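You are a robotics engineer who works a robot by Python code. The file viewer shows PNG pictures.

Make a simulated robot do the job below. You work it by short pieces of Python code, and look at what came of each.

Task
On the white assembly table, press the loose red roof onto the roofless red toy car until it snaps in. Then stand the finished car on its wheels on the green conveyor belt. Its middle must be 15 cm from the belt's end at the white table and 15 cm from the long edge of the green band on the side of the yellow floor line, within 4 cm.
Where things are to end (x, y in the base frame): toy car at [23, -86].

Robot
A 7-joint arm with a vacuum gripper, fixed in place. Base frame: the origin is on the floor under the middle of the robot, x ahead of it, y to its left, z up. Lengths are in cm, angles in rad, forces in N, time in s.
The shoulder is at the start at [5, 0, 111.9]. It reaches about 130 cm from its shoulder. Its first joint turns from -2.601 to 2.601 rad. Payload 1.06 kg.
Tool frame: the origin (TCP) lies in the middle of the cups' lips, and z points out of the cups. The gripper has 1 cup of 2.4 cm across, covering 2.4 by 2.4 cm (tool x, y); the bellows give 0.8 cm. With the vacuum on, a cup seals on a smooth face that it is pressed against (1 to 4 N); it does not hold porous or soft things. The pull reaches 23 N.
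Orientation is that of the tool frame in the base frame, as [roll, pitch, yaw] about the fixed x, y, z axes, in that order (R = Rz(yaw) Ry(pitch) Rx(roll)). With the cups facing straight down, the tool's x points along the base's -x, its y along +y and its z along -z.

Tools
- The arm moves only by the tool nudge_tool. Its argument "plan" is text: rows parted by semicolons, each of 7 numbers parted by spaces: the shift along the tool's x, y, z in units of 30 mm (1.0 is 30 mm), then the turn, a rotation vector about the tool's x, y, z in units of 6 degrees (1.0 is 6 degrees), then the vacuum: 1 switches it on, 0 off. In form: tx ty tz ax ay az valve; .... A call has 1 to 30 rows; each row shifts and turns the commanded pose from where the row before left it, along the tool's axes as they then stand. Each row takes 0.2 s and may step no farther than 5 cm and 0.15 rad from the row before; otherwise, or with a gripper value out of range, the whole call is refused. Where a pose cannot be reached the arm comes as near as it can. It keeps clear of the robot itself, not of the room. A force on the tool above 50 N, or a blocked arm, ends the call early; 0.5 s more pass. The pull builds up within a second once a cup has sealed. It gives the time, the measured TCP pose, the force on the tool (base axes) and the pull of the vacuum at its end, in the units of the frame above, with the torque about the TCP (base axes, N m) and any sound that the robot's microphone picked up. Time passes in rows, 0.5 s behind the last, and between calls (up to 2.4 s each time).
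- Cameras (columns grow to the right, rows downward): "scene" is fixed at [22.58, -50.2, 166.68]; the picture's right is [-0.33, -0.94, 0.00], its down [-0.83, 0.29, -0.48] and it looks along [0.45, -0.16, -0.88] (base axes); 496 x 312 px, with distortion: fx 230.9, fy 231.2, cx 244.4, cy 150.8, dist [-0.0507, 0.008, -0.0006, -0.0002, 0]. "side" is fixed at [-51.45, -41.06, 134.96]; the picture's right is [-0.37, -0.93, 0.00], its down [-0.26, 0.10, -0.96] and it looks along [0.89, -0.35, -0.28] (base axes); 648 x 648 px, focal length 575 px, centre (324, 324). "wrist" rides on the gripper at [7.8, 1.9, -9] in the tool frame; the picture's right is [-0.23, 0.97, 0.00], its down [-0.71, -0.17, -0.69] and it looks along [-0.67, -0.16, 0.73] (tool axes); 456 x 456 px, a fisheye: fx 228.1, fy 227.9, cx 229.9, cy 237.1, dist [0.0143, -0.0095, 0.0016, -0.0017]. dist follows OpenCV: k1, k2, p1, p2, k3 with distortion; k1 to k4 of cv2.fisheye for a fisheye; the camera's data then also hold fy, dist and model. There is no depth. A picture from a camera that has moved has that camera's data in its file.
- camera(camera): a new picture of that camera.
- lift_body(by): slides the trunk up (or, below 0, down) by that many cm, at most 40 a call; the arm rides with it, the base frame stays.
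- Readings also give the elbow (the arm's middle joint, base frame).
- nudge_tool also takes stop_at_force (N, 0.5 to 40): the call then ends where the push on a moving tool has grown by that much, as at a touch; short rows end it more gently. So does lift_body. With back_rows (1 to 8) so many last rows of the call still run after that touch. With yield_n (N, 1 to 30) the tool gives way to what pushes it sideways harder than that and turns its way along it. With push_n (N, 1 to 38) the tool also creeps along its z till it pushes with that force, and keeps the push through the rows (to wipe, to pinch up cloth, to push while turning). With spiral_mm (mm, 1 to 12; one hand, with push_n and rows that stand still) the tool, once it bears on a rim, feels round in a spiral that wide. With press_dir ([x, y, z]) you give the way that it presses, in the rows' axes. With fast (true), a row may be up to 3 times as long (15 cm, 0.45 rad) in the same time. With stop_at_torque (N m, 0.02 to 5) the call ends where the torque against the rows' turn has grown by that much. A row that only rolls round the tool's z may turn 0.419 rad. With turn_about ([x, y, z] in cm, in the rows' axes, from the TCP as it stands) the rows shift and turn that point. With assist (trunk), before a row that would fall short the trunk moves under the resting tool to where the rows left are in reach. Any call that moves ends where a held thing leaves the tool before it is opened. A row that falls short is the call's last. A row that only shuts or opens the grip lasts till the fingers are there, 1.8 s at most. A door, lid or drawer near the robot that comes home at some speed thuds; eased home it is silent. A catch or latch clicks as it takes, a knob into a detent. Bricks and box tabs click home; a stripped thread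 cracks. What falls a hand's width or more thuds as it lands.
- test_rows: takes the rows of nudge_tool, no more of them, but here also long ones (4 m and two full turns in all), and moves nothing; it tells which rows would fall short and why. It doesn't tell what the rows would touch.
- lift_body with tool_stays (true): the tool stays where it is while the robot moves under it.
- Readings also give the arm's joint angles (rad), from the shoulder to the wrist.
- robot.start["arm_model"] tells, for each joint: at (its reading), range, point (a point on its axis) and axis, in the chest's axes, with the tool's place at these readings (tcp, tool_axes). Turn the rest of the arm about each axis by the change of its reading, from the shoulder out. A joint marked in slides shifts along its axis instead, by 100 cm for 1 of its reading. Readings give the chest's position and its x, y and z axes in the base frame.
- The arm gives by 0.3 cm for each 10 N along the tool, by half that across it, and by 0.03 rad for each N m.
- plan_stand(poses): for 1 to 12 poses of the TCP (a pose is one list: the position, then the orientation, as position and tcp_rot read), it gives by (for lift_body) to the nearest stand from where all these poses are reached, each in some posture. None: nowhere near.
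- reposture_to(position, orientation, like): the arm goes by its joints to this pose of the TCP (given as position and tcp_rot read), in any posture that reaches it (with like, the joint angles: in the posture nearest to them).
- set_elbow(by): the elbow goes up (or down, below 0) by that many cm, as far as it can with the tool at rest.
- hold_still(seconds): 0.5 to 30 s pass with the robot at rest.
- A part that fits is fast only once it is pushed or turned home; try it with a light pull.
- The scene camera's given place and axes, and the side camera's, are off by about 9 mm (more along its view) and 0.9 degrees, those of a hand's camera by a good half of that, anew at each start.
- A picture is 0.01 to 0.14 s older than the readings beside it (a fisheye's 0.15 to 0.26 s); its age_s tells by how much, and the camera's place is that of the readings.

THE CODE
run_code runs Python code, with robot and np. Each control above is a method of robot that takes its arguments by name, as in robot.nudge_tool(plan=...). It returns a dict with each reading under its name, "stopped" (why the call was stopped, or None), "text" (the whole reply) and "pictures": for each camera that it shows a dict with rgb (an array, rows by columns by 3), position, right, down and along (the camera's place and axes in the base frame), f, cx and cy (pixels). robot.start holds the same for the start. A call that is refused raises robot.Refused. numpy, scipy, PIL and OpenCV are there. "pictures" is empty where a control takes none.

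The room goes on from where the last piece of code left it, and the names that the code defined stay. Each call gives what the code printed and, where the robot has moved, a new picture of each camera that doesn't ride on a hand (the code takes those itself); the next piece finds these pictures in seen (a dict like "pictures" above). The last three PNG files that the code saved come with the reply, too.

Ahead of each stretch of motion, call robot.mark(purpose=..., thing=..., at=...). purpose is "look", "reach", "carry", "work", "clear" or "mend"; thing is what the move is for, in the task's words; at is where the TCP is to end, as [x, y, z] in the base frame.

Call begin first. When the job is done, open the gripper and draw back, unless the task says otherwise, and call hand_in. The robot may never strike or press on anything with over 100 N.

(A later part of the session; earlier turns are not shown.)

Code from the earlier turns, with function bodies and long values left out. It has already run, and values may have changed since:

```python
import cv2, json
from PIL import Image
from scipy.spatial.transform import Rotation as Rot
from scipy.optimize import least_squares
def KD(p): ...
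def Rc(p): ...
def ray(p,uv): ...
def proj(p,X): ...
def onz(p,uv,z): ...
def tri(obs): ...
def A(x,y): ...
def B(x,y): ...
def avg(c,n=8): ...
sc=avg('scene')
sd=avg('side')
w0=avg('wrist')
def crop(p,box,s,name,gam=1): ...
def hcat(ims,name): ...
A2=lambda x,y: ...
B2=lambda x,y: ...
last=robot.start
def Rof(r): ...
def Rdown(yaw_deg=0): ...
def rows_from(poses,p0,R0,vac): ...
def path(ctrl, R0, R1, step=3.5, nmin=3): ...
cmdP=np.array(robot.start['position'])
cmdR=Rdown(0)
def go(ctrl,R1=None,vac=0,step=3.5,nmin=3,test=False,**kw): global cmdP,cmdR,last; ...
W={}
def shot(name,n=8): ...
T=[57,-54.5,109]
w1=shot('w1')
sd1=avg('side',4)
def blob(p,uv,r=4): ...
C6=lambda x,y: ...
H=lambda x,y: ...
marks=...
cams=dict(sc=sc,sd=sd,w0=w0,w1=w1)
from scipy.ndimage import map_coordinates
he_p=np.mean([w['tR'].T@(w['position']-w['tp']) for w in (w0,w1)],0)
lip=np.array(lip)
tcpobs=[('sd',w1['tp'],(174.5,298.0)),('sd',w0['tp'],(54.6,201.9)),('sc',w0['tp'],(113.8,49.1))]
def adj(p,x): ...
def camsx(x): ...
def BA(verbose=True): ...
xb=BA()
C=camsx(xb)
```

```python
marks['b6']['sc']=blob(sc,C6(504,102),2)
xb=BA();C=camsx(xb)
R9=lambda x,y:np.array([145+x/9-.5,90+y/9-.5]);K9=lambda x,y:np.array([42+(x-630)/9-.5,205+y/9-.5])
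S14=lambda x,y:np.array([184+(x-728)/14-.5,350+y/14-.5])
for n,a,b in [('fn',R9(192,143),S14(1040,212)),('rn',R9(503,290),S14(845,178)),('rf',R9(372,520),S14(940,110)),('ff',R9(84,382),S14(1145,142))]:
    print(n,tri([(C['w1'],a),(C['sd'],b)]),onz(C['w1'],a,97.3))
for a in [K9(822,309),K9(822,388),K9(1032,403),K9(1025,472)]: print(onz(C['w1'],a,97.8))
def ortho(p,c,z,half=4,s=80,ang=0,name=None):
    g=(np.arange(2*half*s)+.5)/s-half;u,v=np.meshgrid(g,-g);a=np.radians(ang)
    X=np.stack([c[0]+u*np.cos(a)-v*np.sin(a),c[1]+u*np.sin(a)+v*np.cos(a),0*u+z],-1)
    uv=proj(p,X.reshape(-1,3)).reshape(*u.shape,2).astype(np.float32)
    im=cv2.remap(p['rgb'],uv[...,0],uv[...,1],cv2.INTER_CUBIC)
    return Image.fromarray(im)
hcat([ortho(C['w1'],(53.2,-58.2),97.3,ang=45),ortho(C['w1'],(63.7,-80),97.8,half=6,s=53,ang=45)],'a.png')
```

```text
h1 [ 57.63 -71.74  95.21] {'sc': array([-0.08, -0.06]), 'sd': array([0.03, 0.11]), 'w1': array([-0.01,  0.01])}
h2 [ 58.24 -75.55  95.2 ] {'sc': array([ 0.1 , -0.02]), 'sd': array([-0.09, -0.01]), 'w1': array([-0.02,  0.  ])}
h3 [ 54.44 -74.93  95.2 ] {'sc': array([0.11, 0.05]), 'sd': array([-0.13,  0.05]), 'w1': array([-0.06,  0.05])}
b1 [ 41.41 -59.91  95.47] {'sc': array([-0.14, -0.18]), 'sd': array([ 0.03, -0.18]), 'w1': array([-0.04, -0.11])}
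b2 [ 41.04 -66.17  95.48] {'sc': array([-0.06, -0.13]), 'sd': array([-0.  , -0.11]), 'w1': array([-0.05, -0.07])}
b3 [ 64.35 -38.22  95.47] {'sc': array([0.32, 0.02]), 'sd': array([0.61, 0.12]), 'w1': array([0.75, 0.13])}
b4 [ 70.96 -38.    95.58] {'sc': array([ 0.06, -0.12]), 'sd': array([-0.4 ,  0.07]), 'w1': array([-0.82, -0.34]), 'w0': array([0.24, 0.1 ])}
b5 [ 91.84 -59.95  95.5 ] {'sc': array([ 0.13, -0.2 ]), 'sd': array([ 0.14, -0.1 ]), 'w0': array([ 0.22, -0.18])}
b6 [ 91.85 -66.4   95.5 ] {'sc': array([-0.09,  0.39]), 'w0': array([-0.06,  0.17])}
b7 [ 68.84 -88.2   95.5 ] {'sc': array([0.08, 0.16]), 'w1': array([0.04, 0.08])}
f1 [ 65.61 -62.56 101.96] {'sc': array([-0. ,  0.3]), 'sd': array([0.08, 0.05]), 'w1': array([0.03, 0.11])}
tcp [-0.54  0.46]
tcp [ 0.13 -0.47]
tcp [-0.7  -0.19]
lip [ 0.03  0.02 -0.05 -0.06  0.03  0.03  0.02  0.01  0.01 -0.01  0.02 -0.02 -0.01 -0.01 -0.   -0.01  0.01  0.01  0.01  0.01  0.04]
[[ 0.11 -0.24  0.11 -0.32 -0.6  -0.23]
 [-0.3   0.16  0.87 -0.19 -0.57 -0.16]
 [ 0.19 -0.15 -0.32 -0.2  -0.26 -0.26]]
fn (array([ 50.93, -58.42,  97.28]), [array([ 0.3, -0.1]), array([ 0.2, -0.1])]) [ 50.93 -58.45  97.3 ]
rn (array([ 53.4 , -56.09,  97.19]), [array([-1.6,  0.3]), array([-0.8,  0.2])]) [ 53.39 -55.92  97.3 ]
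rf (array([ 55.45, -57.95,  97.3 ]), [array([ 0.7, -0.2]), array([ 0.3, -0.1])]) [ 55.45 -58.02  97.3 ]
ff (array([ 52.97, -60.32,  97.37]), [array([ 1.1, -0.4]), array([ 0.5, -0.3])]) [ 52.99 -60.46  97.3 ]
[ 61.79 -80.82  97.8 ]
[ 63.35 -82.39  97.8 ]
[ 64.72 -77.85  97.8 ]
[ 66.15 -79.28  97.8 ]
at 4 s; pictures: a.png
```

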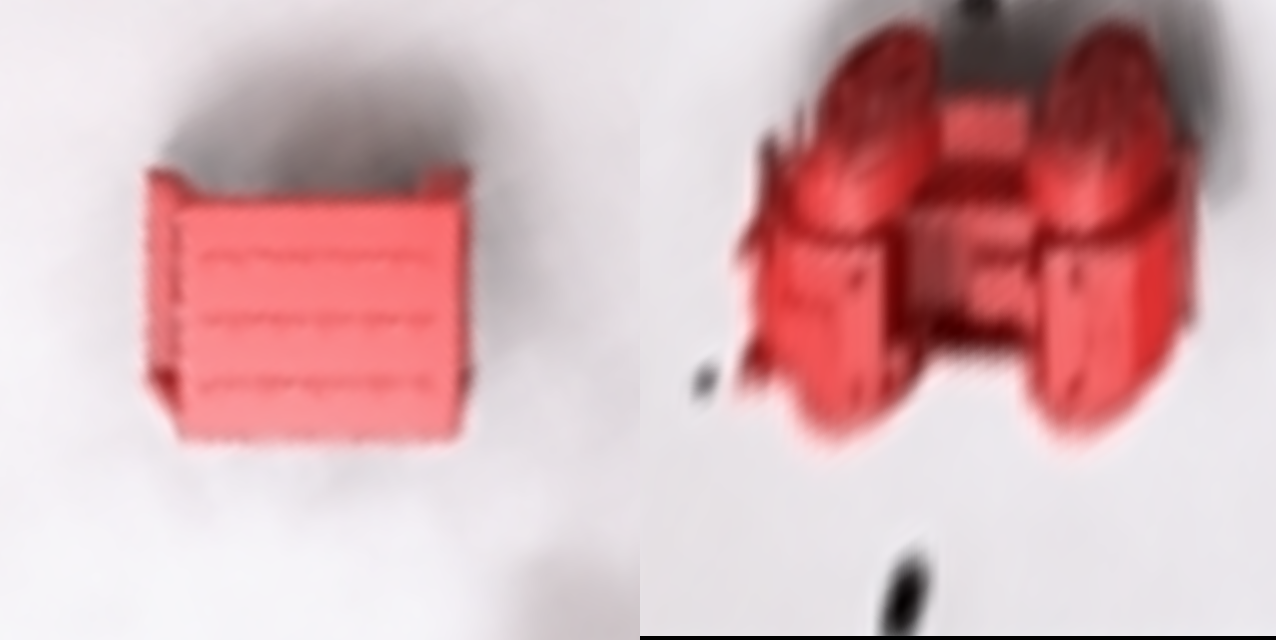

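```python
go([[53.6,-57.8,104.5],[53.08,-58.33,100.6]],step=2.5)
w2=shot('w2');sd2=avg('side',4);crop(w2,(0,0,456,456),2,'a.png')
hcat([crop(w2,(170,150,280,260),7,None),crop(sd2,(180,320,230,390),11,None)],'b.png')
```

```text
t: 5.4
position: [53.28, -58.26, 100.89]
tcp_rot: [3.141, 0.0, -3.141]
ft_force: [1.2, -0.2, 0.6]
wrist_torque: [0.02, 0.03, -0.03]
pull: 0.0
joint angles: [0.88, 1.679, 0.129, 0.152, 0.0, -1.679, -0.88]
elbow: [46.72, -50.77, 119.0]
joints allow a turn about the tool's z of: [3.84, -2.094]
trunk travel left (down, up): [-61.4, 9.6]
chest position: [-0.1, -0.06, 111.91]
chest axes: [[1.0, 0.0, 0.0], [0.0, 1.0, 0.0], [0.0, 0.0, 1.0]]
at 5 s; pictures: scene, side, a.png, b.png
```

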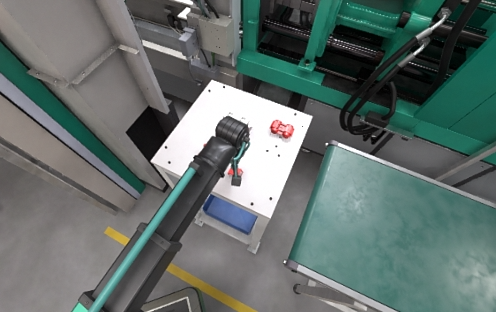

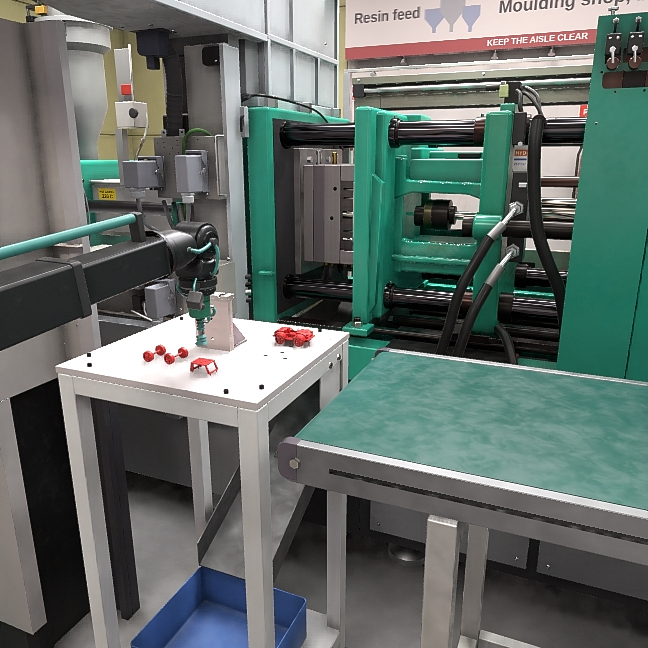

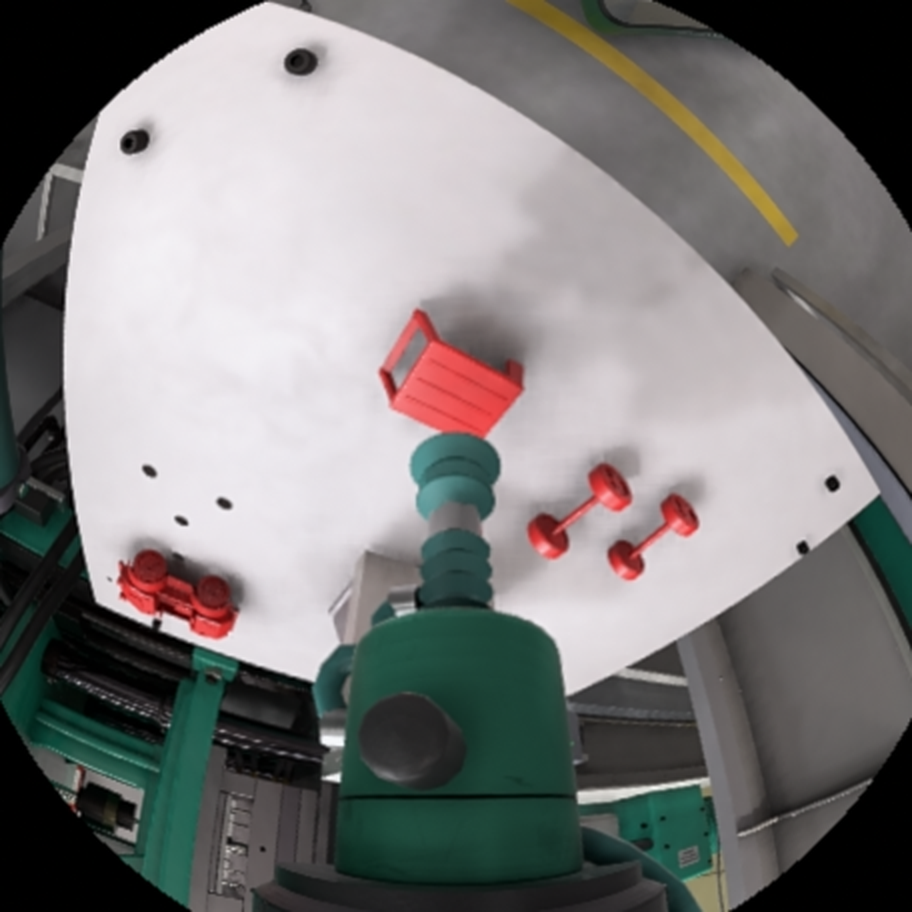

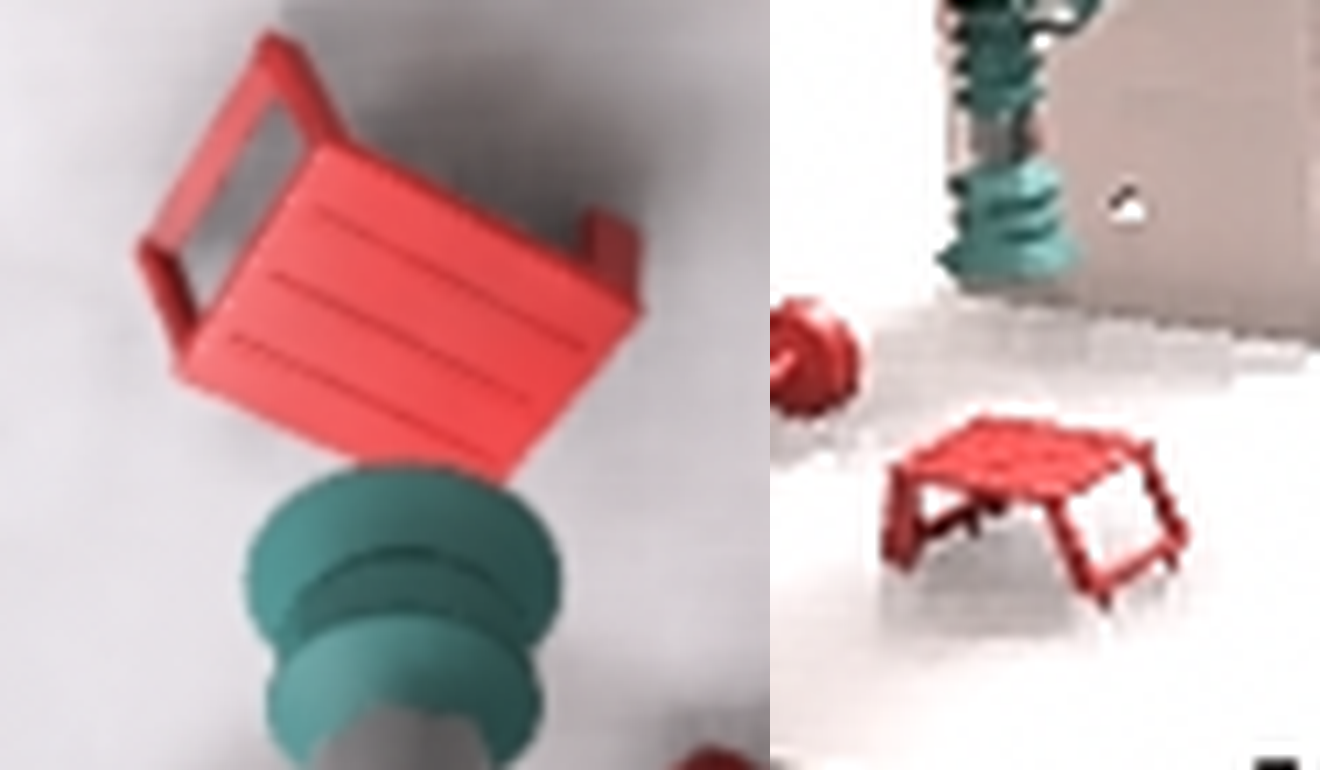

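```python
np.set_printoptions(precision=3,suppress=True,linewidth=170)
for w in W.values(): print(w['position'],w['tp'],w['position']-w['tp'],Rot.from_matrix(Rc(w)@Rc(w0).T).as_rotvec()*57.3)
print({k:v for k,v in last.items() if k not in('text','pictures')}, list(last['pictures']))
for k,uv,r in [('h1',H(224,503),5),('h2',H(181,521),5),('h3',H(149,471),5),('b1',H(301,62),11),('b2',H(134,142),10),('b3',H(832,483),6),('b4',H(802,548),4)]:
    marks[k]['w2']=blob(w2,uv,r)
tcpobs.append(('sd',w2['tp'],(180+(1008-770)/11-.5,320+266/11-.5)))
xb=BA();C=camsx(xb)
Q7=lambda x,y:np.array([170+x/7-.5,150+y/7-.5])
for n,a,b in [('g1f',R9(190,210),Q7(316,208)),('g1r',R9(443,327),Q7(588,349)),('g2f',R9(157,277),Q7(271,274)),('g2r',R9(412,392),Q7(532,403)),('g3f',R9(125,343),Q7(231,337)),('ff',R9(84,382),Q7(177,375))]:
    print(n,tri([(C['w1'],a),(C['w2'],b)]))
hcat([ortho(C['w1'],(53.2,-58.2),97.3,ang=45),ortho(C['w2'],(53.2,-58.2),97.3,ang=45)],'a.png')
```

```text
[ 79.46 -32.92 134.43] [ 87.22 -34.69 125.22] [-7.76  1.77  9.21] [0. 0. 0.]
[ 49.21 -52.51 118.04] [ 56.97 -54.27 108.95] [-7.76  1.76  9.09] [-0.052 -0.032  0.057]
[ 45.39 -56.59 109.8 ] [ 53.28 -58.26 100.89] [-7.89  1.67  8.91] [-0.125 -0.079  0.127]
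{'stopped': None, 't': 5.4, 'position': [53.28, -58.26, 100.89], 'tcp_rot': [3.141, 0.0, -3.141], 'ft_force': [1.2, -0.2, 0.6], 'wrist_torque': [0.02, 0.03, -0.03], 'pull': 0.0, 'joint angles': [0.88, 1.679, 0.129, 0.152, 0.0, -1.679, -0.88], 'elbow': [46.72, -50.77, 119.0], "joints allow a turn about the tool's z of": [3.84, -2.094], 'trunk travel left (down, up)': [-61.4, 9.6], 'chest position': [-0.1, -0.06, 111.91], 'chest axes': [[1.0, 0.0, 0.0], [0.0, 1.0, 0.0], [0.0, 0.0, 1.0]]} []
h1 [ 57.751 -71.989  95.074] {'sc': array([-0.086, -0.035]), 'sd': array([0.053, 0.165]), 'w1': array([-0.199, -0.092]), 'w2': array([0.14 , 0.114])}
h2 [ 58.39  -75.844  95.07 ] {'sc': array([ 0.092, -0.061]), 'sd': array([-0.062, -0.006]), 'w1': array([-0.118, -0.001]), 'w2': array([ 0.09 , -0.026])}
h3 [ 54.54  -75.195  95.07 ] {'sc': array([0.095, 0.093]), 'sd': array([-0.111,  0.107]), 'w1': array([-0.201,  0.046]), 'w2': array([0.112, 0.023])}
b1 [ 41.408 -60.052  95.338] {'sc': array([-0.104, -0.108]), 'sd': array([ 0.185, -0.091]), 'w1': array([-0.693,  0.226]), 'w2': array([ 0.396, -0.178])}
b2 [ 41.05  -66.332  95.352] {'sc': array([-0.116, -0.077]), 'sd': array([-0.031, -0.007]), 'w1': array([-0.385,  0.283]), 'w2': array([ 0.187, -0.203])}
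b3 [ 64.502 -38.179  95.308] {'sc': array([0.015, 0.026]), 'sd': array([0.328, 0.127]), 'w1': array([-0.051, -0.106]), 'w2': array([0.468, 0.377])}
b4 [ 71.068 -38.055  95.405] {'sc': array([ 0.043, -0.021]), 'sd': array([-0.226,  0.185]), 'w1': array([-2.195, -1.258]), 'w0': array([0.398, 0.064]), 'w2': array([0.192, 0.832])}
b5 [ 92.098 -60.17   95.36 ] {'sc': array([ 0.187, -0.192]), 'sd': array([ 0.191, -0.146]), 'w0': array([ 0.303, -0.217])}
b6 [ 92.128 -66.682  95.361] {'sc': array([0.017, 0.413]), 'w0': array([0.013, 0.159])}
b7 [ 69.191 -88.717  95.363] {'sc': array([ 0.138, -0.072]), 'w1': array([ 0.101, -0.089])}
f1 [ 65.884 -62.727 101.847] {'sc': array([-0.024,  0.083]), 'sd': array([-0.019,  0.056]), 'w1': array([-0.023,  0.052])}
tcp [-0.863  0.423]
tcp [ 0.225 -0.391]
tcp [-0.36   0.011]
tcp [-0.109 -1.321]
lip [ 0.047  0.028 -0.046 -0.05   0.034  0.034  0.018  0.009  0.008 -0.01   0.013 -0.023 -0.008 -0.013 -0.006 -0.013  0.01   0.012  0.022  0.021  0.054]
[[-0.3   -0.292 -0.204 -0.351 -0.981 -0.115]
 [-0.377  0.097  0.172 -0.164 -0.732 -0.057]
 [ 0.18  -0.219 -0.43   0.187 -0.301 -0.214]]
g1f (array([ 51.65 , -58.804,  97.116]), [array([-0.1,  0.1]), array([ 0.1, -0.1])])
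g1r (array([ 53.641, -56.661,  97.298]), [array([-0.1,  0.1]), array([ 0.1, -0.1])])
g2f (array([ 52.227, -59.398,  97.112]), [array([-0.1,  0.1]), array([ 0.2, -0.1])])
g2r (array([ 54.318, -57.29 ,  97.031]), [array([-0.4,  0.3]), array([ 0.6, -0.4])])
g3f (array([ 52.796, -59.974,  97.142]), [array([-0.1,  0. ]), array([ 0.1, -0.1])])
ff (array([ 53.057, -60.585,  97.175]), [array([-0.3,  0.2]), array([ 0.5, -0.3])])
at 5 s; pictures: a.png
```

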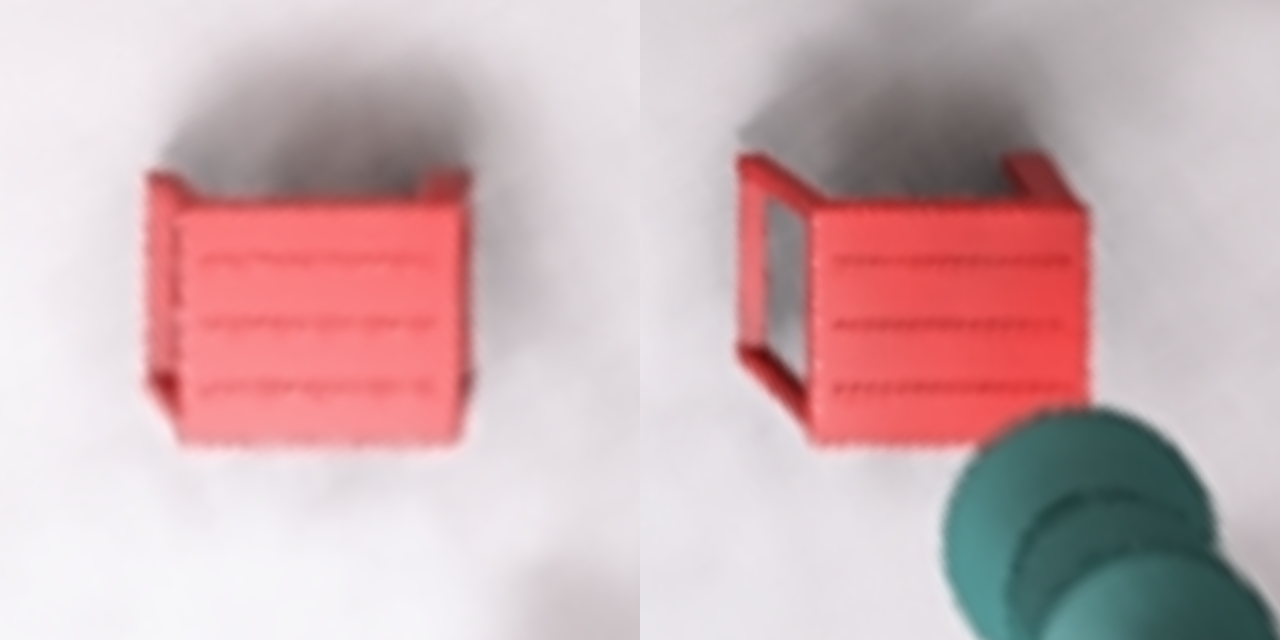

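```python
w0['cmd']=np.array(robot.start['position']);w1['cmd']=np.array([57,-54.5,109.]);w2['cmd']=cmdP.copy()
def shot(name,n=8):
    p=avg('wrist',n);p['tp']=np.array(last['position']);p['tR']=Rof(last);p['cmd']=cmdP.copy();p['cR']=cmdR.copy();W[name]=p;return p
robot.mark(purpose='reach',thing='loose red roof',at=[53.1,-58.4,96.9])
go([[53.08,-58.43,99],[53.08,-58.43,96.8]],vac=1,step=0.6,stop_at_force=4)
w3=shot('w3');sd3=avg('side',4)
hcat([crop(w3,(170,170,280,280),7,None),crop(sd3,(180,320,230,390),11,None)],'b.png')
print(cmdP,w3['position'])
```

```text
t: 8.2
position: [53.04, -58.36, 97.08]
tcp_rot: [3.141, 0.0, -3.141]
ft_force: [-0.6, 0.5, 0.8]
wrist_torque: [0.03, 0.0, 0.01]
pull: 22.8
joint angles: [0.881, 1.63, 0.127, 0.15, 0.0, -1.632, -0.881]
elbow: [46.78, -50.55, 115.85]
joints allow a turn about the tool's z of: [3.84, -2.094]
trunk travel left (down, up): [-61.4, 9.6]
chest position: [-0.11, -0.05, 111.91]
chest axes: [[1.0, 0.0, 0.0001], [0.0, 1.0, -0.0001], [-0.0001, 0.0001, 1.0]]
stopped in row 10: the force on the tool changed by as much as was asked; the commanded pose now lies on the row's line, as far along as the tool got
[ 53.04 -58.36  97.08] [ 45.18 -56.45 106.08]
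at 8 s; pictures: scene, side, b.png
```

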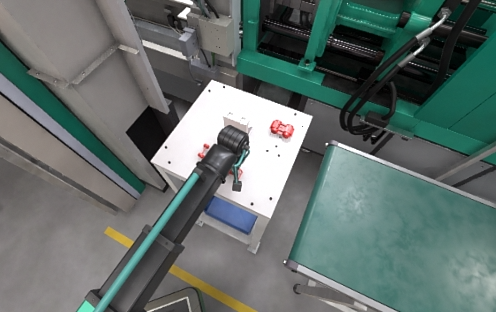

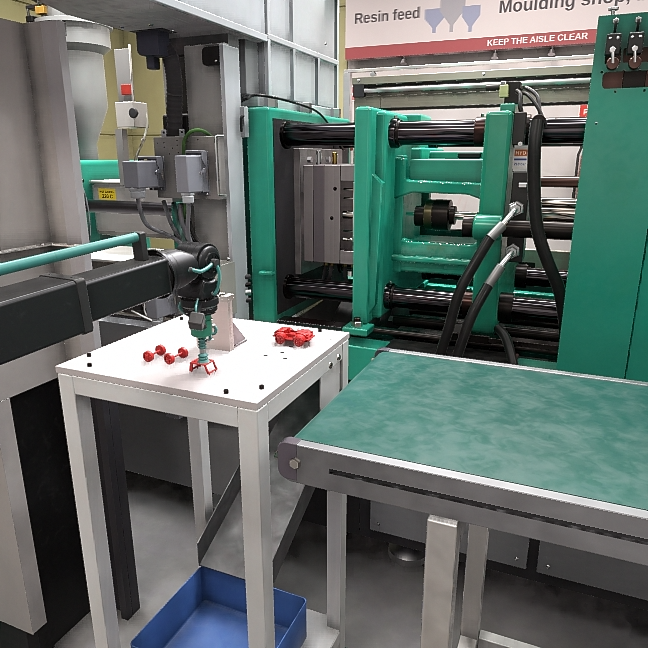

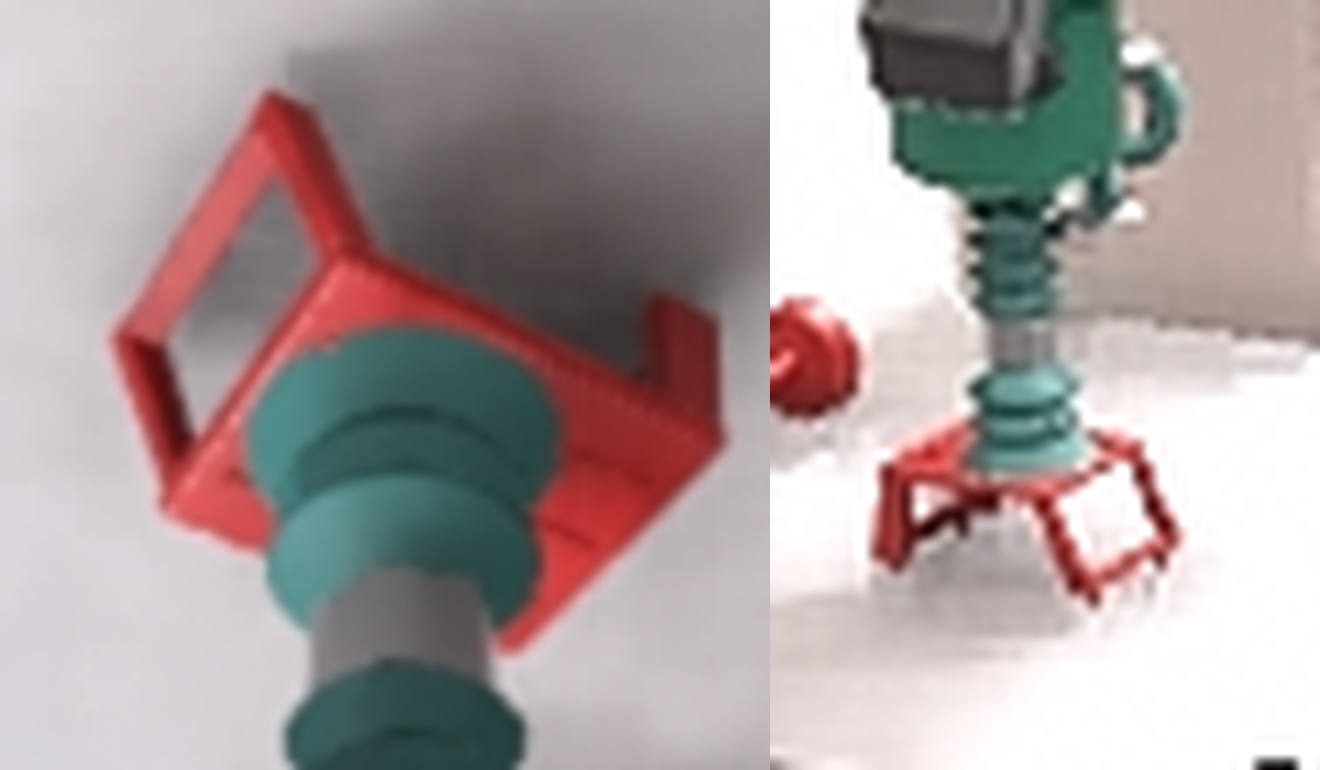

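```python
cmdP=np.array([53.08,-58.43,97.0]);cmdR=Rdown(0);w3['cmd']=cmdP.copy()
ctrl=[[53.08,-58.43,106],[54,-77,107],[64.2,-80.2,105.5]]
go(ctrl,vac=1,test=True)
robot.mark(purpose='carry',thing='loose red roof',at=[64.2,-80.2,100.2])
go(ctrl,vac=1,step=3.2)
w4=shot('w4');sd4=avg('side',4);crop(w4,(0,0,456,456),2,'a.png')
hcat([crop(w4,(160,125,300,275),6,None),crop(sd4,(262,280,322,360),10,None)],'b.png')
print(cmdP,w4['position'])
```

```text
13 every row is in reach
t: 11.4
position: [64.4, -80.04, 105.65]
tcp_rot: [3.141, -0.002, -3.141]
ft_force: [0.0, 0.5, -0.6]
wrist_torque: [0.02, 0.04, 0.01]
pull: 22.6
joint angles: [0.932, 1.7, 0.251, 0.274, 0.0, -1.702, -0.934]
elbow: [58.55, -71.96, 123.62]
joints allow a turn about the tool's z of: [3.84, -1.92]
trunk travel left (down, up): [-61.4, 9.6]
chest position: [-0.1, -0.06, 111.91]
chest axes: [[1.0, 0.0, 0.0], [0.0, 1.0, 0.0], [0.0, 0.0, 1.0]]
[ 64.2 -80.2 105.5] [ 56.53 -78.27 114.65]
at 11 s; pictures: scene, side, a.png, b.png
```

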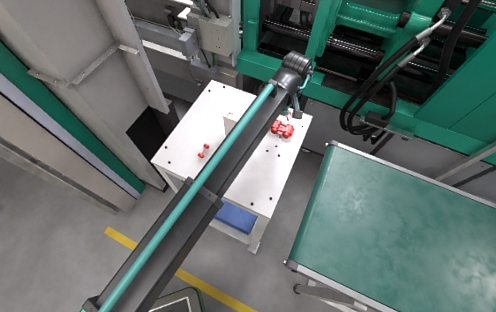

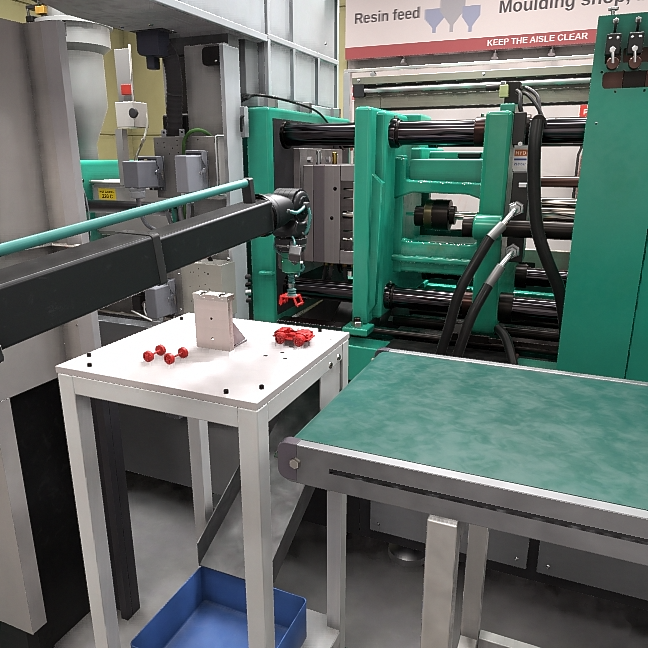

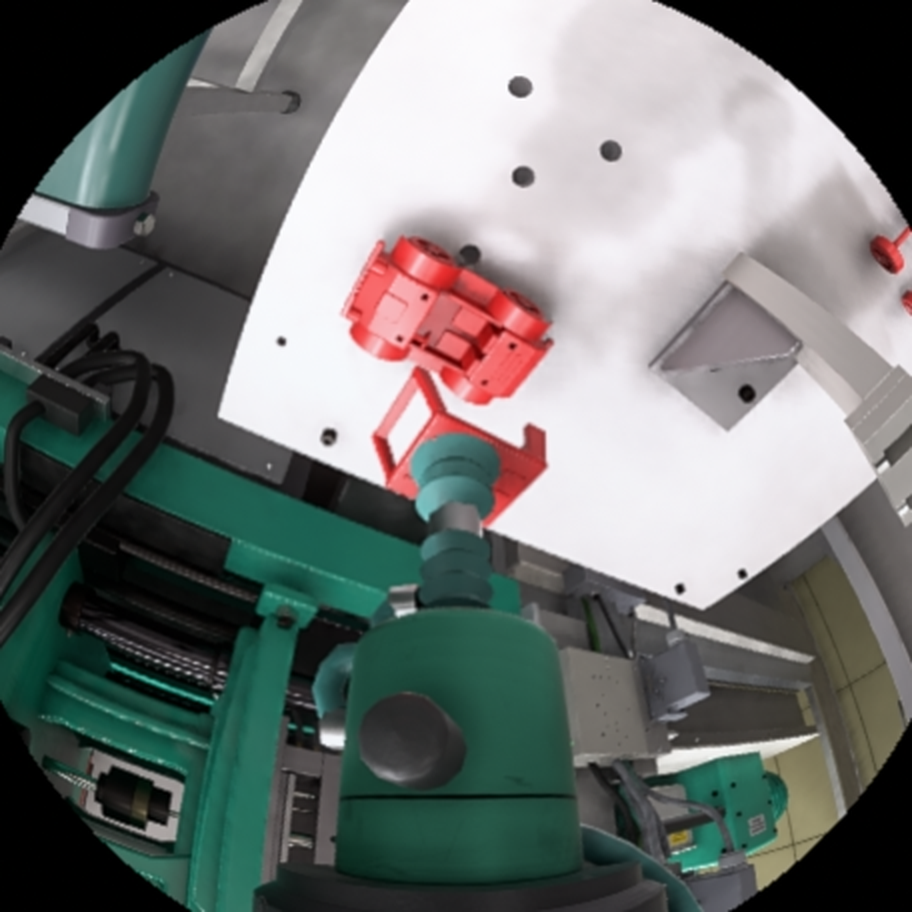

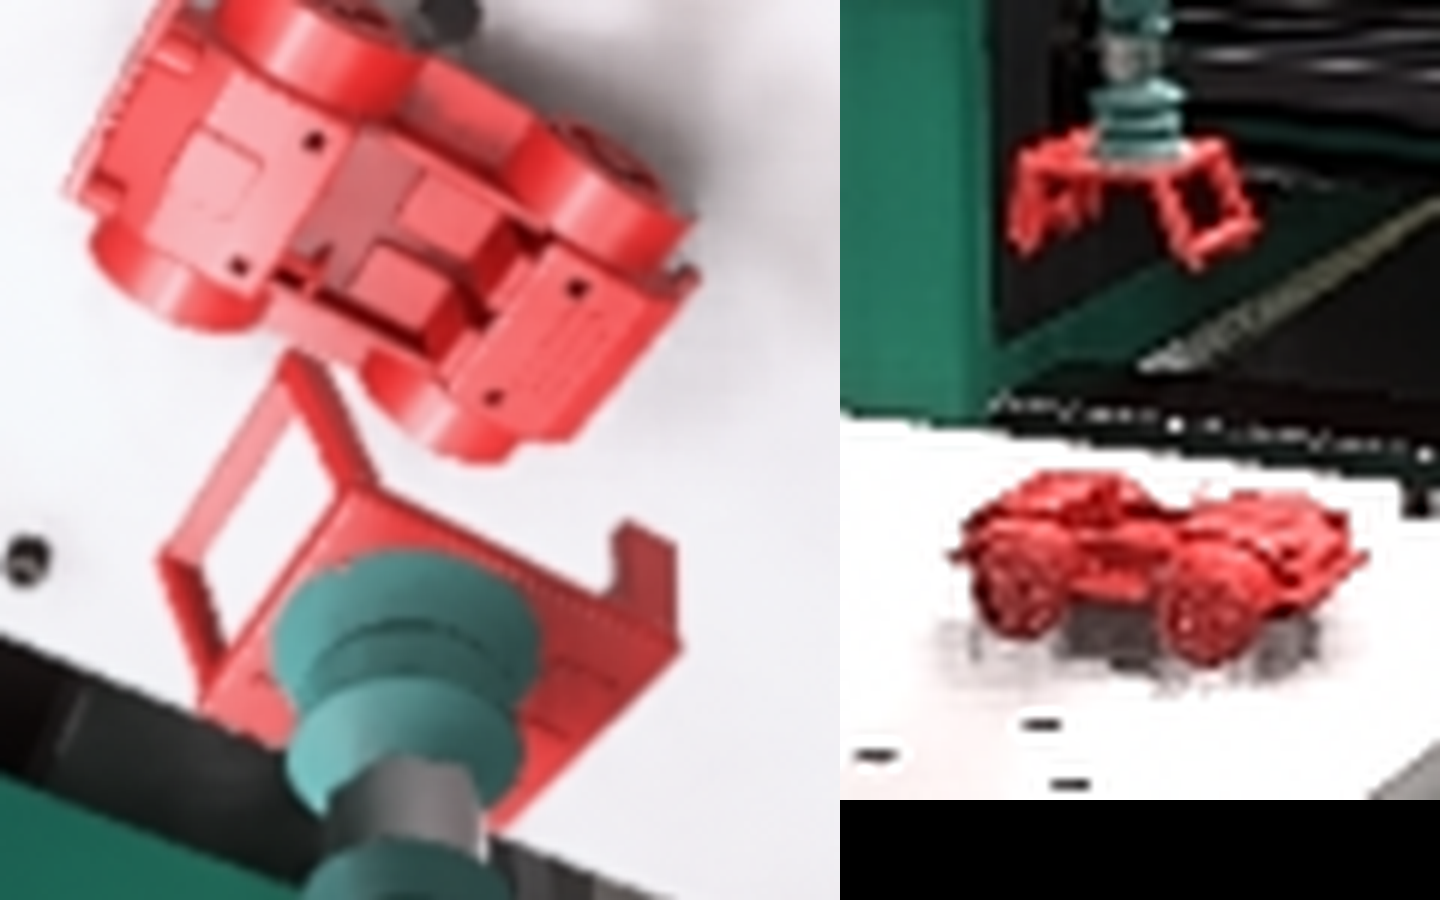

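```python
sd4=avg('side',10)
crop(w4,(178,176,282,268),12,'a.png')
crop(w4,(166,112,282,208),11,'b.png')
hcat([crop(sd,(188,354,220,380),22,None),crop(sd3,(188,354,220,380),22,None)],'c.png')
```

```text
at 11 s; pictures: a.png, b.png, c.png
```

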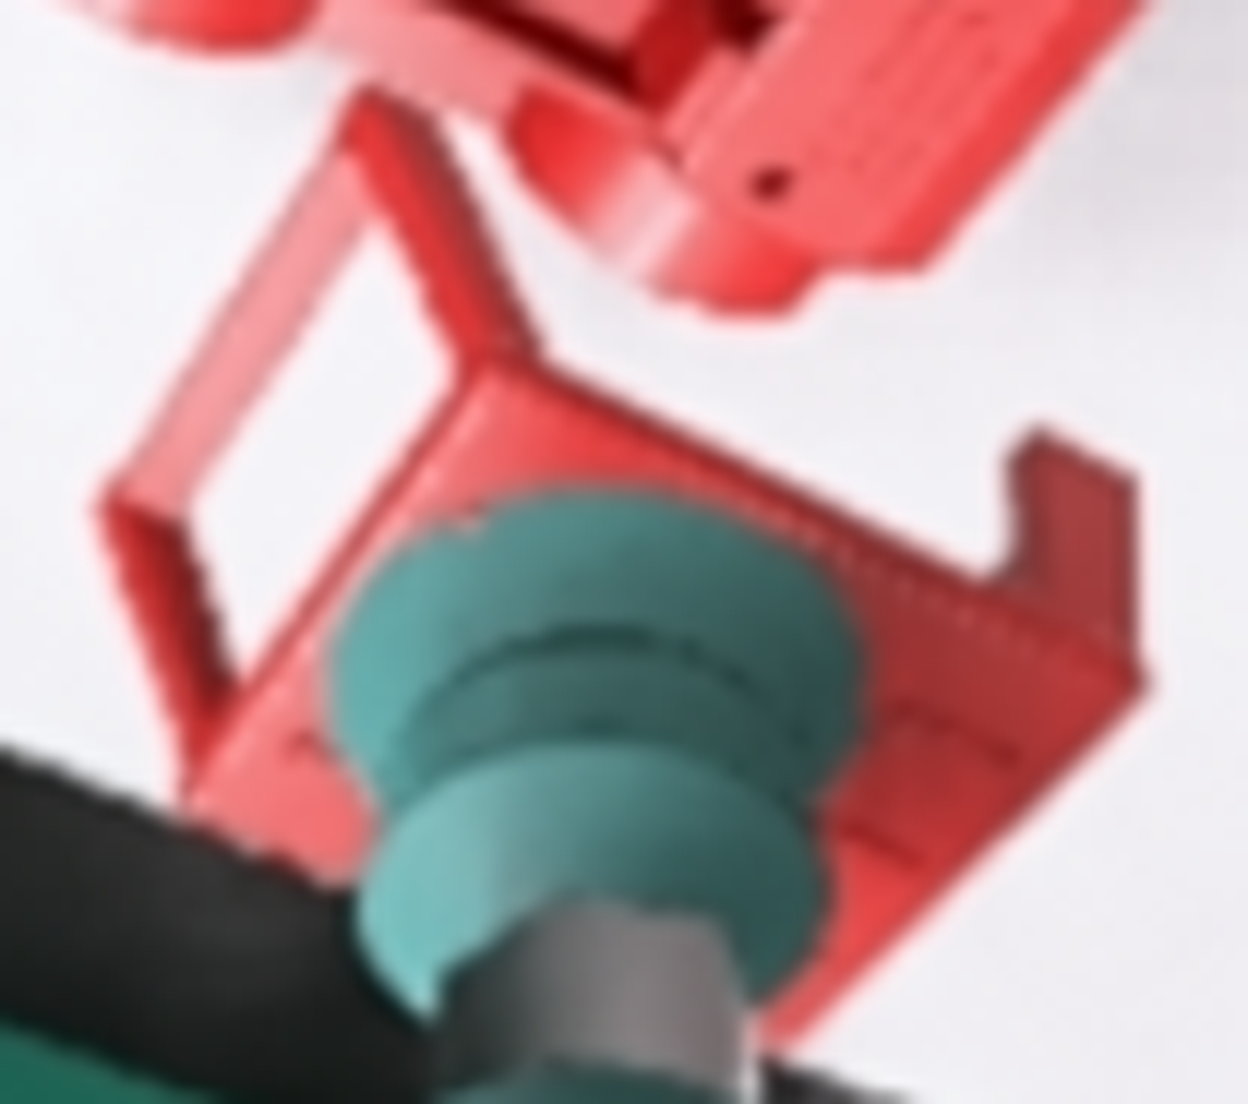

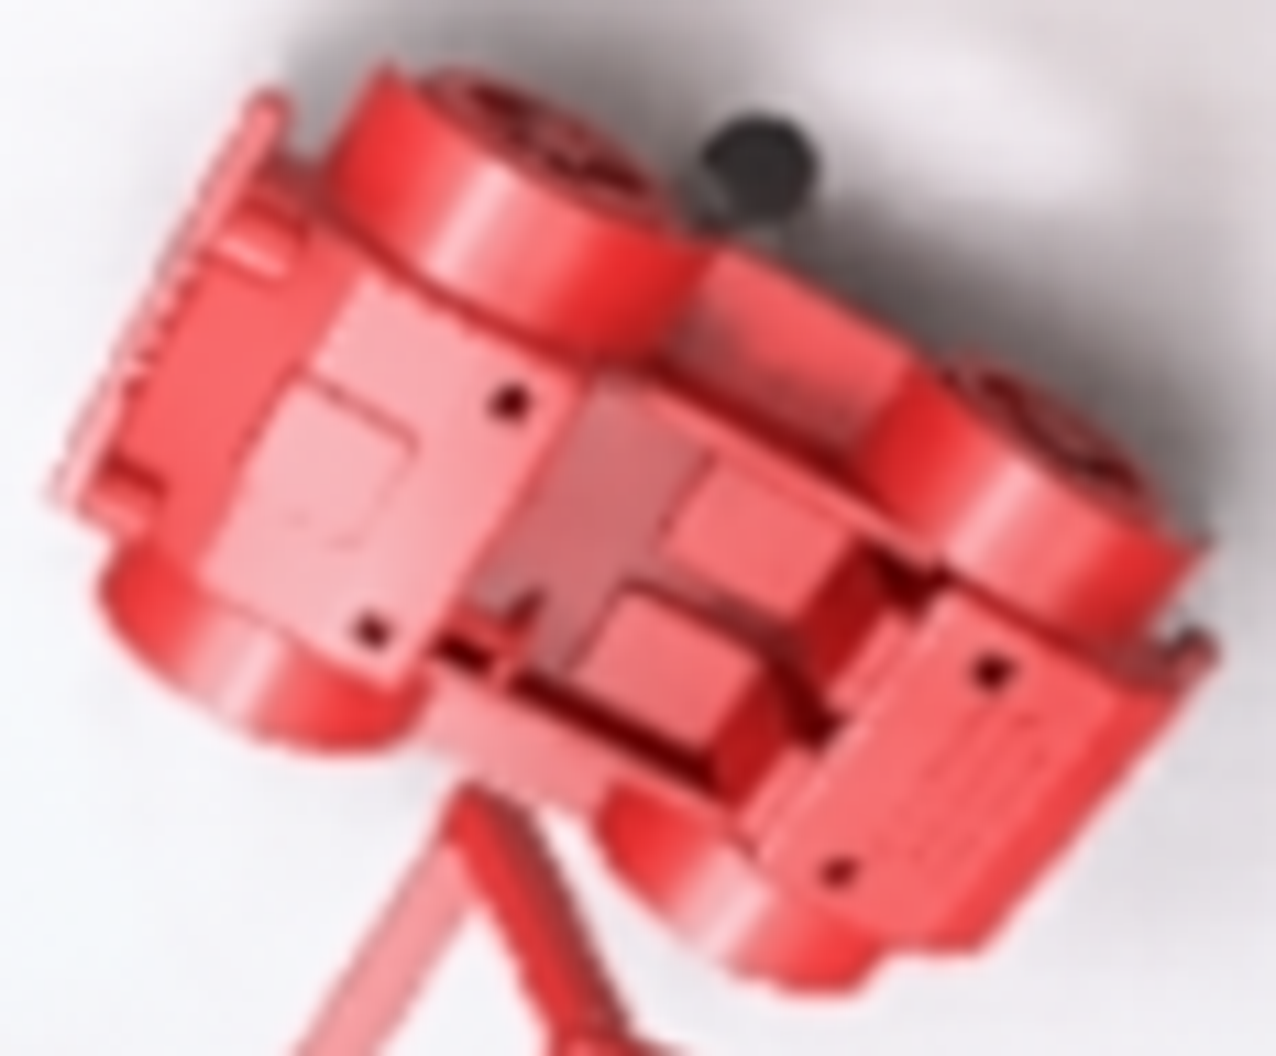

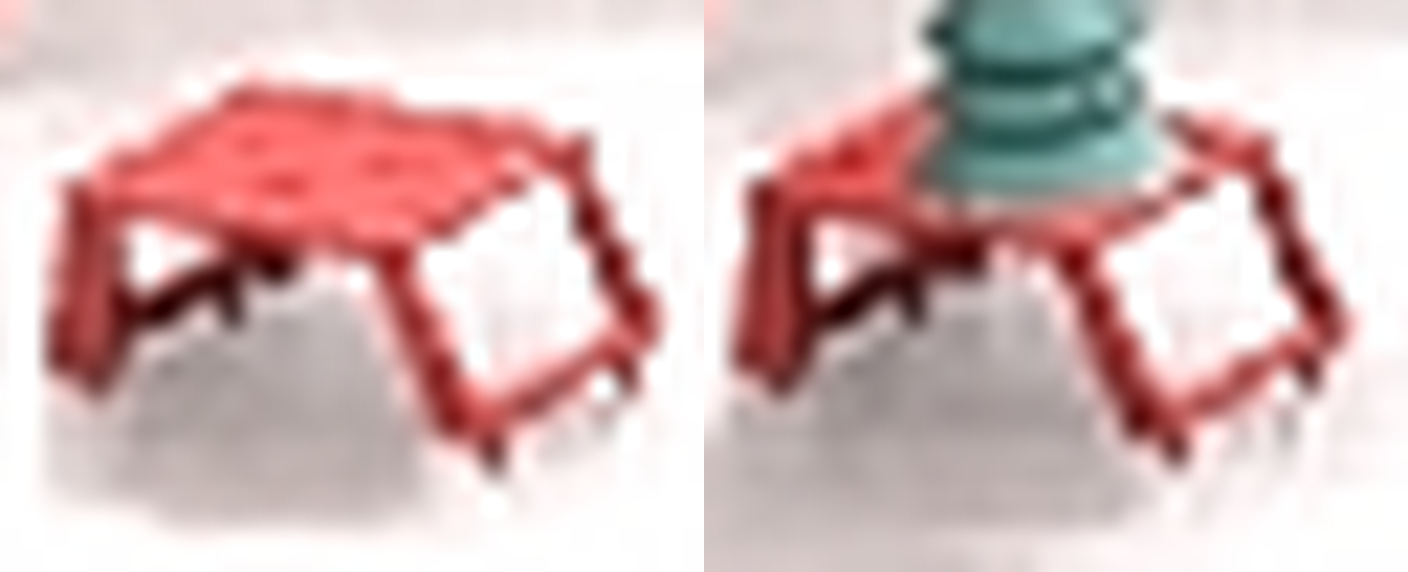

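```python
def blobR(p,uv,r=3):
    q={'rgb':np.repeat(p['f32'][:,:,:1],3,2)};return blob(q,uv,r)
E11=lambda x,y:np.array([166+x/11-.5,112+y/11-.5])
for k,a,b in [('cfn',E11(510,402),K9(822,309)),('cff',E11(372,631),K9(822,388)),('crn',E11(991,671),K9(1032,403)),('crf',E11(838,872),K9(1025,472))]:
    marks[k]=dict(w4=blobR(w4,a,3),w1=blobR(w1,b,1))
for k,uv,r in [('h1',H(611,151),8),('h2',H(523,176),8),('h3',H(520,87),8),('b7',H(329,436),6),('b5',H(742,574),4),('b6',H(680,589),3)]:
    marks[k]['w4']=blob(w4,uv,r)
C=camsx(xb)
for k,r in [('h1',4),('h2',4),('h3',5),('b1',13),('b2',11),('b3',5),('b4',3)]:
    X=tri([(C[c],uv) for c,uv in marks[k].items()])[0];marks[k]['w3']=blob(w3,proj(C['w3'],X),r)
marks['b4']['w1']=blob(w1,H(721,438),4)
sdobs={'w1':(174.5,298.0),'w0':(54.6,201.9),'w2':(180+(1008-770)/11-.5,320+264/11-.5),'w4':(262+(1138-840)/10-.5,280+153/10-.5)}
def mkcam(base,pos,R):
    q=dict(base);q['position']=pos;q['right'],q['down'],q['along']=R;return q
hp0=np.mean([Rdown().T@(w['position']-w['tp']) for w in W.values()],0);hR0=Rot.from_matrix([Rc(w)@Rdown() for w in W.values()]).mean().as_matrix()
def unpack(x):
    o={'sc':adj(sc,x[0:6]),'sd':adj(sd,x[6:12])};T={}
    hp=hp0+x[12:15];hR=Rot.from_rotvec(x[15:18]).as_matrix()@hR0
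    for i,(k,w) in enumerate(W.items()):
        y=x[24+6*i:30+6*i];t=w['tp']+y[:3];R=Rot.from_rotvec(y[3:]).as_matrix()@w.get('cR',Rdown())
        T[k]=(t,R);o[k]=mkcam(w,t+R@hp,hR@R.T)
    return o,T
def BA2(show=True):
    names=list(marks);n0=24+6*len(W)
    c0,_=unpack(np.zeros(n0));X0=np.array([tri([(c0[c],uv) for c,uv in marks[k].items()])[0] for k in names])
    def res(x,show=False):
        C,T=unpack(x);X=x[n0:].reshape(-1,3);r=[]
        for k,Xi in zip(names,X):
            e={c:(proj(C[c],Xi)-uv) for c,uv in marks[k].items()}
            if show:print(k,Xi,' '.join('%s(%.1f %.1f)'%(c,*v) for c,v in e.items()))
            r+=[v/(.5 if k[0]=='b' else .25) for v in e.values()]
        for k,uv in sdobs.items():
            r.append((proj(C['sd'],T[k][0])-uv)/.5)
            if show:print('tcp',k,r[-1]*.5)
        r.append((proj(C['sc'],T['w0'][0])-(113.8,49.1))/.7)
        t=T['w1'][0];L=onz(C['w1'],lip,t[2]);r.append((np.linalg.norm(L-t,axis=1)-1.2)/.05)
        for g in 'hb':
            z=np.array([Xi[2] for k,Xi in zip(names,X) if k[0]==g]);r.append((z-z.mean())/.04)
        D=dict(zip(names,X));r.append(np.array([D['cfn'][2]-D['cff'][2],D['crn'][2]-D['crf'][2]])/.02)
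        for i,(s,a) in enumerate([(.6,.011),(.6,.011),(.35,.006)]):
            r+= [x[6*i:6*i+3]/s,x[6*i+3:6*i+6]/a]
        r+=[x[18:21]/.15,x[21:24]/[.02,.02,.2]]
        for i,(k,w) in enumerate(W.items()):
            t,R=T[k];off=x[18:21]+(x[21:24] if i>=3 else 0)
            r+=[(t-w['tp'])/.12,(t+R@hp0-w['position'])/.12,(t-w['cmd']-off)/.07,x[27+6*i:30+6*i]/.002]
            if show:print(k,t,'vs cmd',t-w['cmd'],'vs read',t-w['tp'],x[27+6*i:30+6*i]*57.3)
        return np.concatenate(r)
    s=least_squares(res,np.r_[np.zeros(n0),X0.ravel()],loss='soft_l1',f_scale=2,x_scale='jac')
    if show:res(s.x,True);print(s.x[:18].reshape(3,6)*[1,1,1,57.3,57.3,57.3],s.x[18:24])
    return (*unpack(s.x),dict(zip(names,s.x[n0:].reshape(-1,3))))
C,TT,XX=BA2()
hs=np.array([XX[k] for k in('cfn','cff','crn','crf')]);print(hs.mean(0))
R45=Rot.from_euler('z',45,degrees=True).as_matrix();print((hs-hs.mean(0))@R45)
```

```text
h1 [ 58.018 -72.046  94.887] sc(-0.1 -0.1) sd(0.1 0.2) w1(0.1 -0.0) w2(0.0 0.1) w4(-0.0 -0.1) w3(-0.0 0.0)
h2 [ 58.663 -75.907  94.881] sc(0.1 -0.1) sd(0.0 -0.1) w1(0.1 0.0) w2(0.0 -0.1) w4(0.1 0.1) w3(-0.2 -0.1)
h3 [ 54.799 -75.269  94.885] sc(0.1 0.1) sd(-0.1 0.1) w1(0.1 0.0) w2(0.2 0.1) w4(-0.0 -0.1) w3(-0.1 0.0)
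b1 [ 41.532 -60.076  95.291] sc(-0.3 -0.1) sd(-0.0 -0.3) w1(0.2 0.1) w2(0.0 0.5) w3(-0.2 -0.5)
b2 [ 41.052 -66.397  95.314] sc(-0.1 0.3) sd(0.1 -0.1) w1(-0.4 -1.0) w2(-1.0 -1.2) w3(8.0 4.5)
b3 [ 64.572 -38.057  95.297] sc(-0.1 -0.1) sd(0.3 0.2) w1(-0.1 -0.1) w2(0.1 0.3) w3(0.3 -0.0)
b4 [ 71.01  -37.974  95.324] sc(0.3 0.2) sd(0.1 0.7) w1(0.0 0.3) w0(0.3 -0.1) w2(-0.4 -0.0) w3(0.2 0.1)
b5 [ 92.217 -59.864  95.328] sc(-0.0 -0.1) sd(-0.3 -0.4) w0(0.2 0.1) w4(-0.7 -1.6)
b6 [ 92.18  -66.384  95.288] sc(-0.1 0.7) w0(-0.4 0.1) w4(0.3 0.6)
b7 [ 69.395 -88.568  95.304] sc(0.0 0.1) w1(-0.2 -0.0) w4(0.1 0.1)
f1 [ 66.099 -62.727 101.75 ] sc(0.0 -0.0) sd(0.0 -0.0) w1(0.0 -0.0)
cfn [ 62.116 -80.791  97.865] w4(0.0 0.0) w1(-0.1 -0.0)
cff [ 63.63  -82.282  97.868] w4(0.0 0.1) w1(-0.0 -0.2)
crn [ 65.041 -77.855  97.842] w4(0.0 -0.1) w1(-0.1 0.5)
crf [ 66.536 -79.351  97.85 ] w4(-0.1 -0.1) w1(0.3 -0.0)
tcp w1 [-0.816 -0.117]
tcp w0 [ 0.189 -0.329]
tcp w2 [ 0.059 -0.512]
tcp w4 [-0.141  0.439]
w0 [ 87.27  -34.608 125.287] vs cmd [0.05  0.082 0.067] vs read [0.05  0.082 0.067] [ 0.027 -0.006 -0.011]
w1 [ 57.057 -54.313 109.037] vs cmd [0.057 0.187 0.037] vs read [ 0.087 -0.043  0.087] [ 0.067 -0.037  0.018]
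w2 [ 53.218 -58.275 100.758] vs cmd [0.138 0.055 0.158] vs read [-0.062 -0.015 -0.132] [0.003 0.02  0.01 ]
w3 [ 53.091 -58.369  97.082] vs cmd [0.011 0.061 0.082] vs read [ 0.051 -0.009  0.002] [-0.004 -0.109 -0.017]
w4 [ 64.237 -80.072 105.579] vs cmd [0.037 0.128 0.079] vs read [-0.163 -0.032 -0.071] [-0.053  0.139  0.022]
[[ 0.067 -0.505 -0.226 -0.26  -0.682  0.118]
 [ 0.235 -0.176  0.092  0.019 -0.438 -0.2  ]
 [ 0.277  0.181 -0.192  0.007 -0.626 -0.09 ]] [ 0.056  0.096  0.079 -0.004 -0.     0.001]
[ 64.331 -80.07   97.856]
[[-2.076  1.057  0.009]
 [-2.06  -1.069  0.012]
 [ 2.068  1.064 -0.014]
 [ 2.068 -1.051 -0.006]]
at 11 s; pictures: none, as the robot has not moved
```

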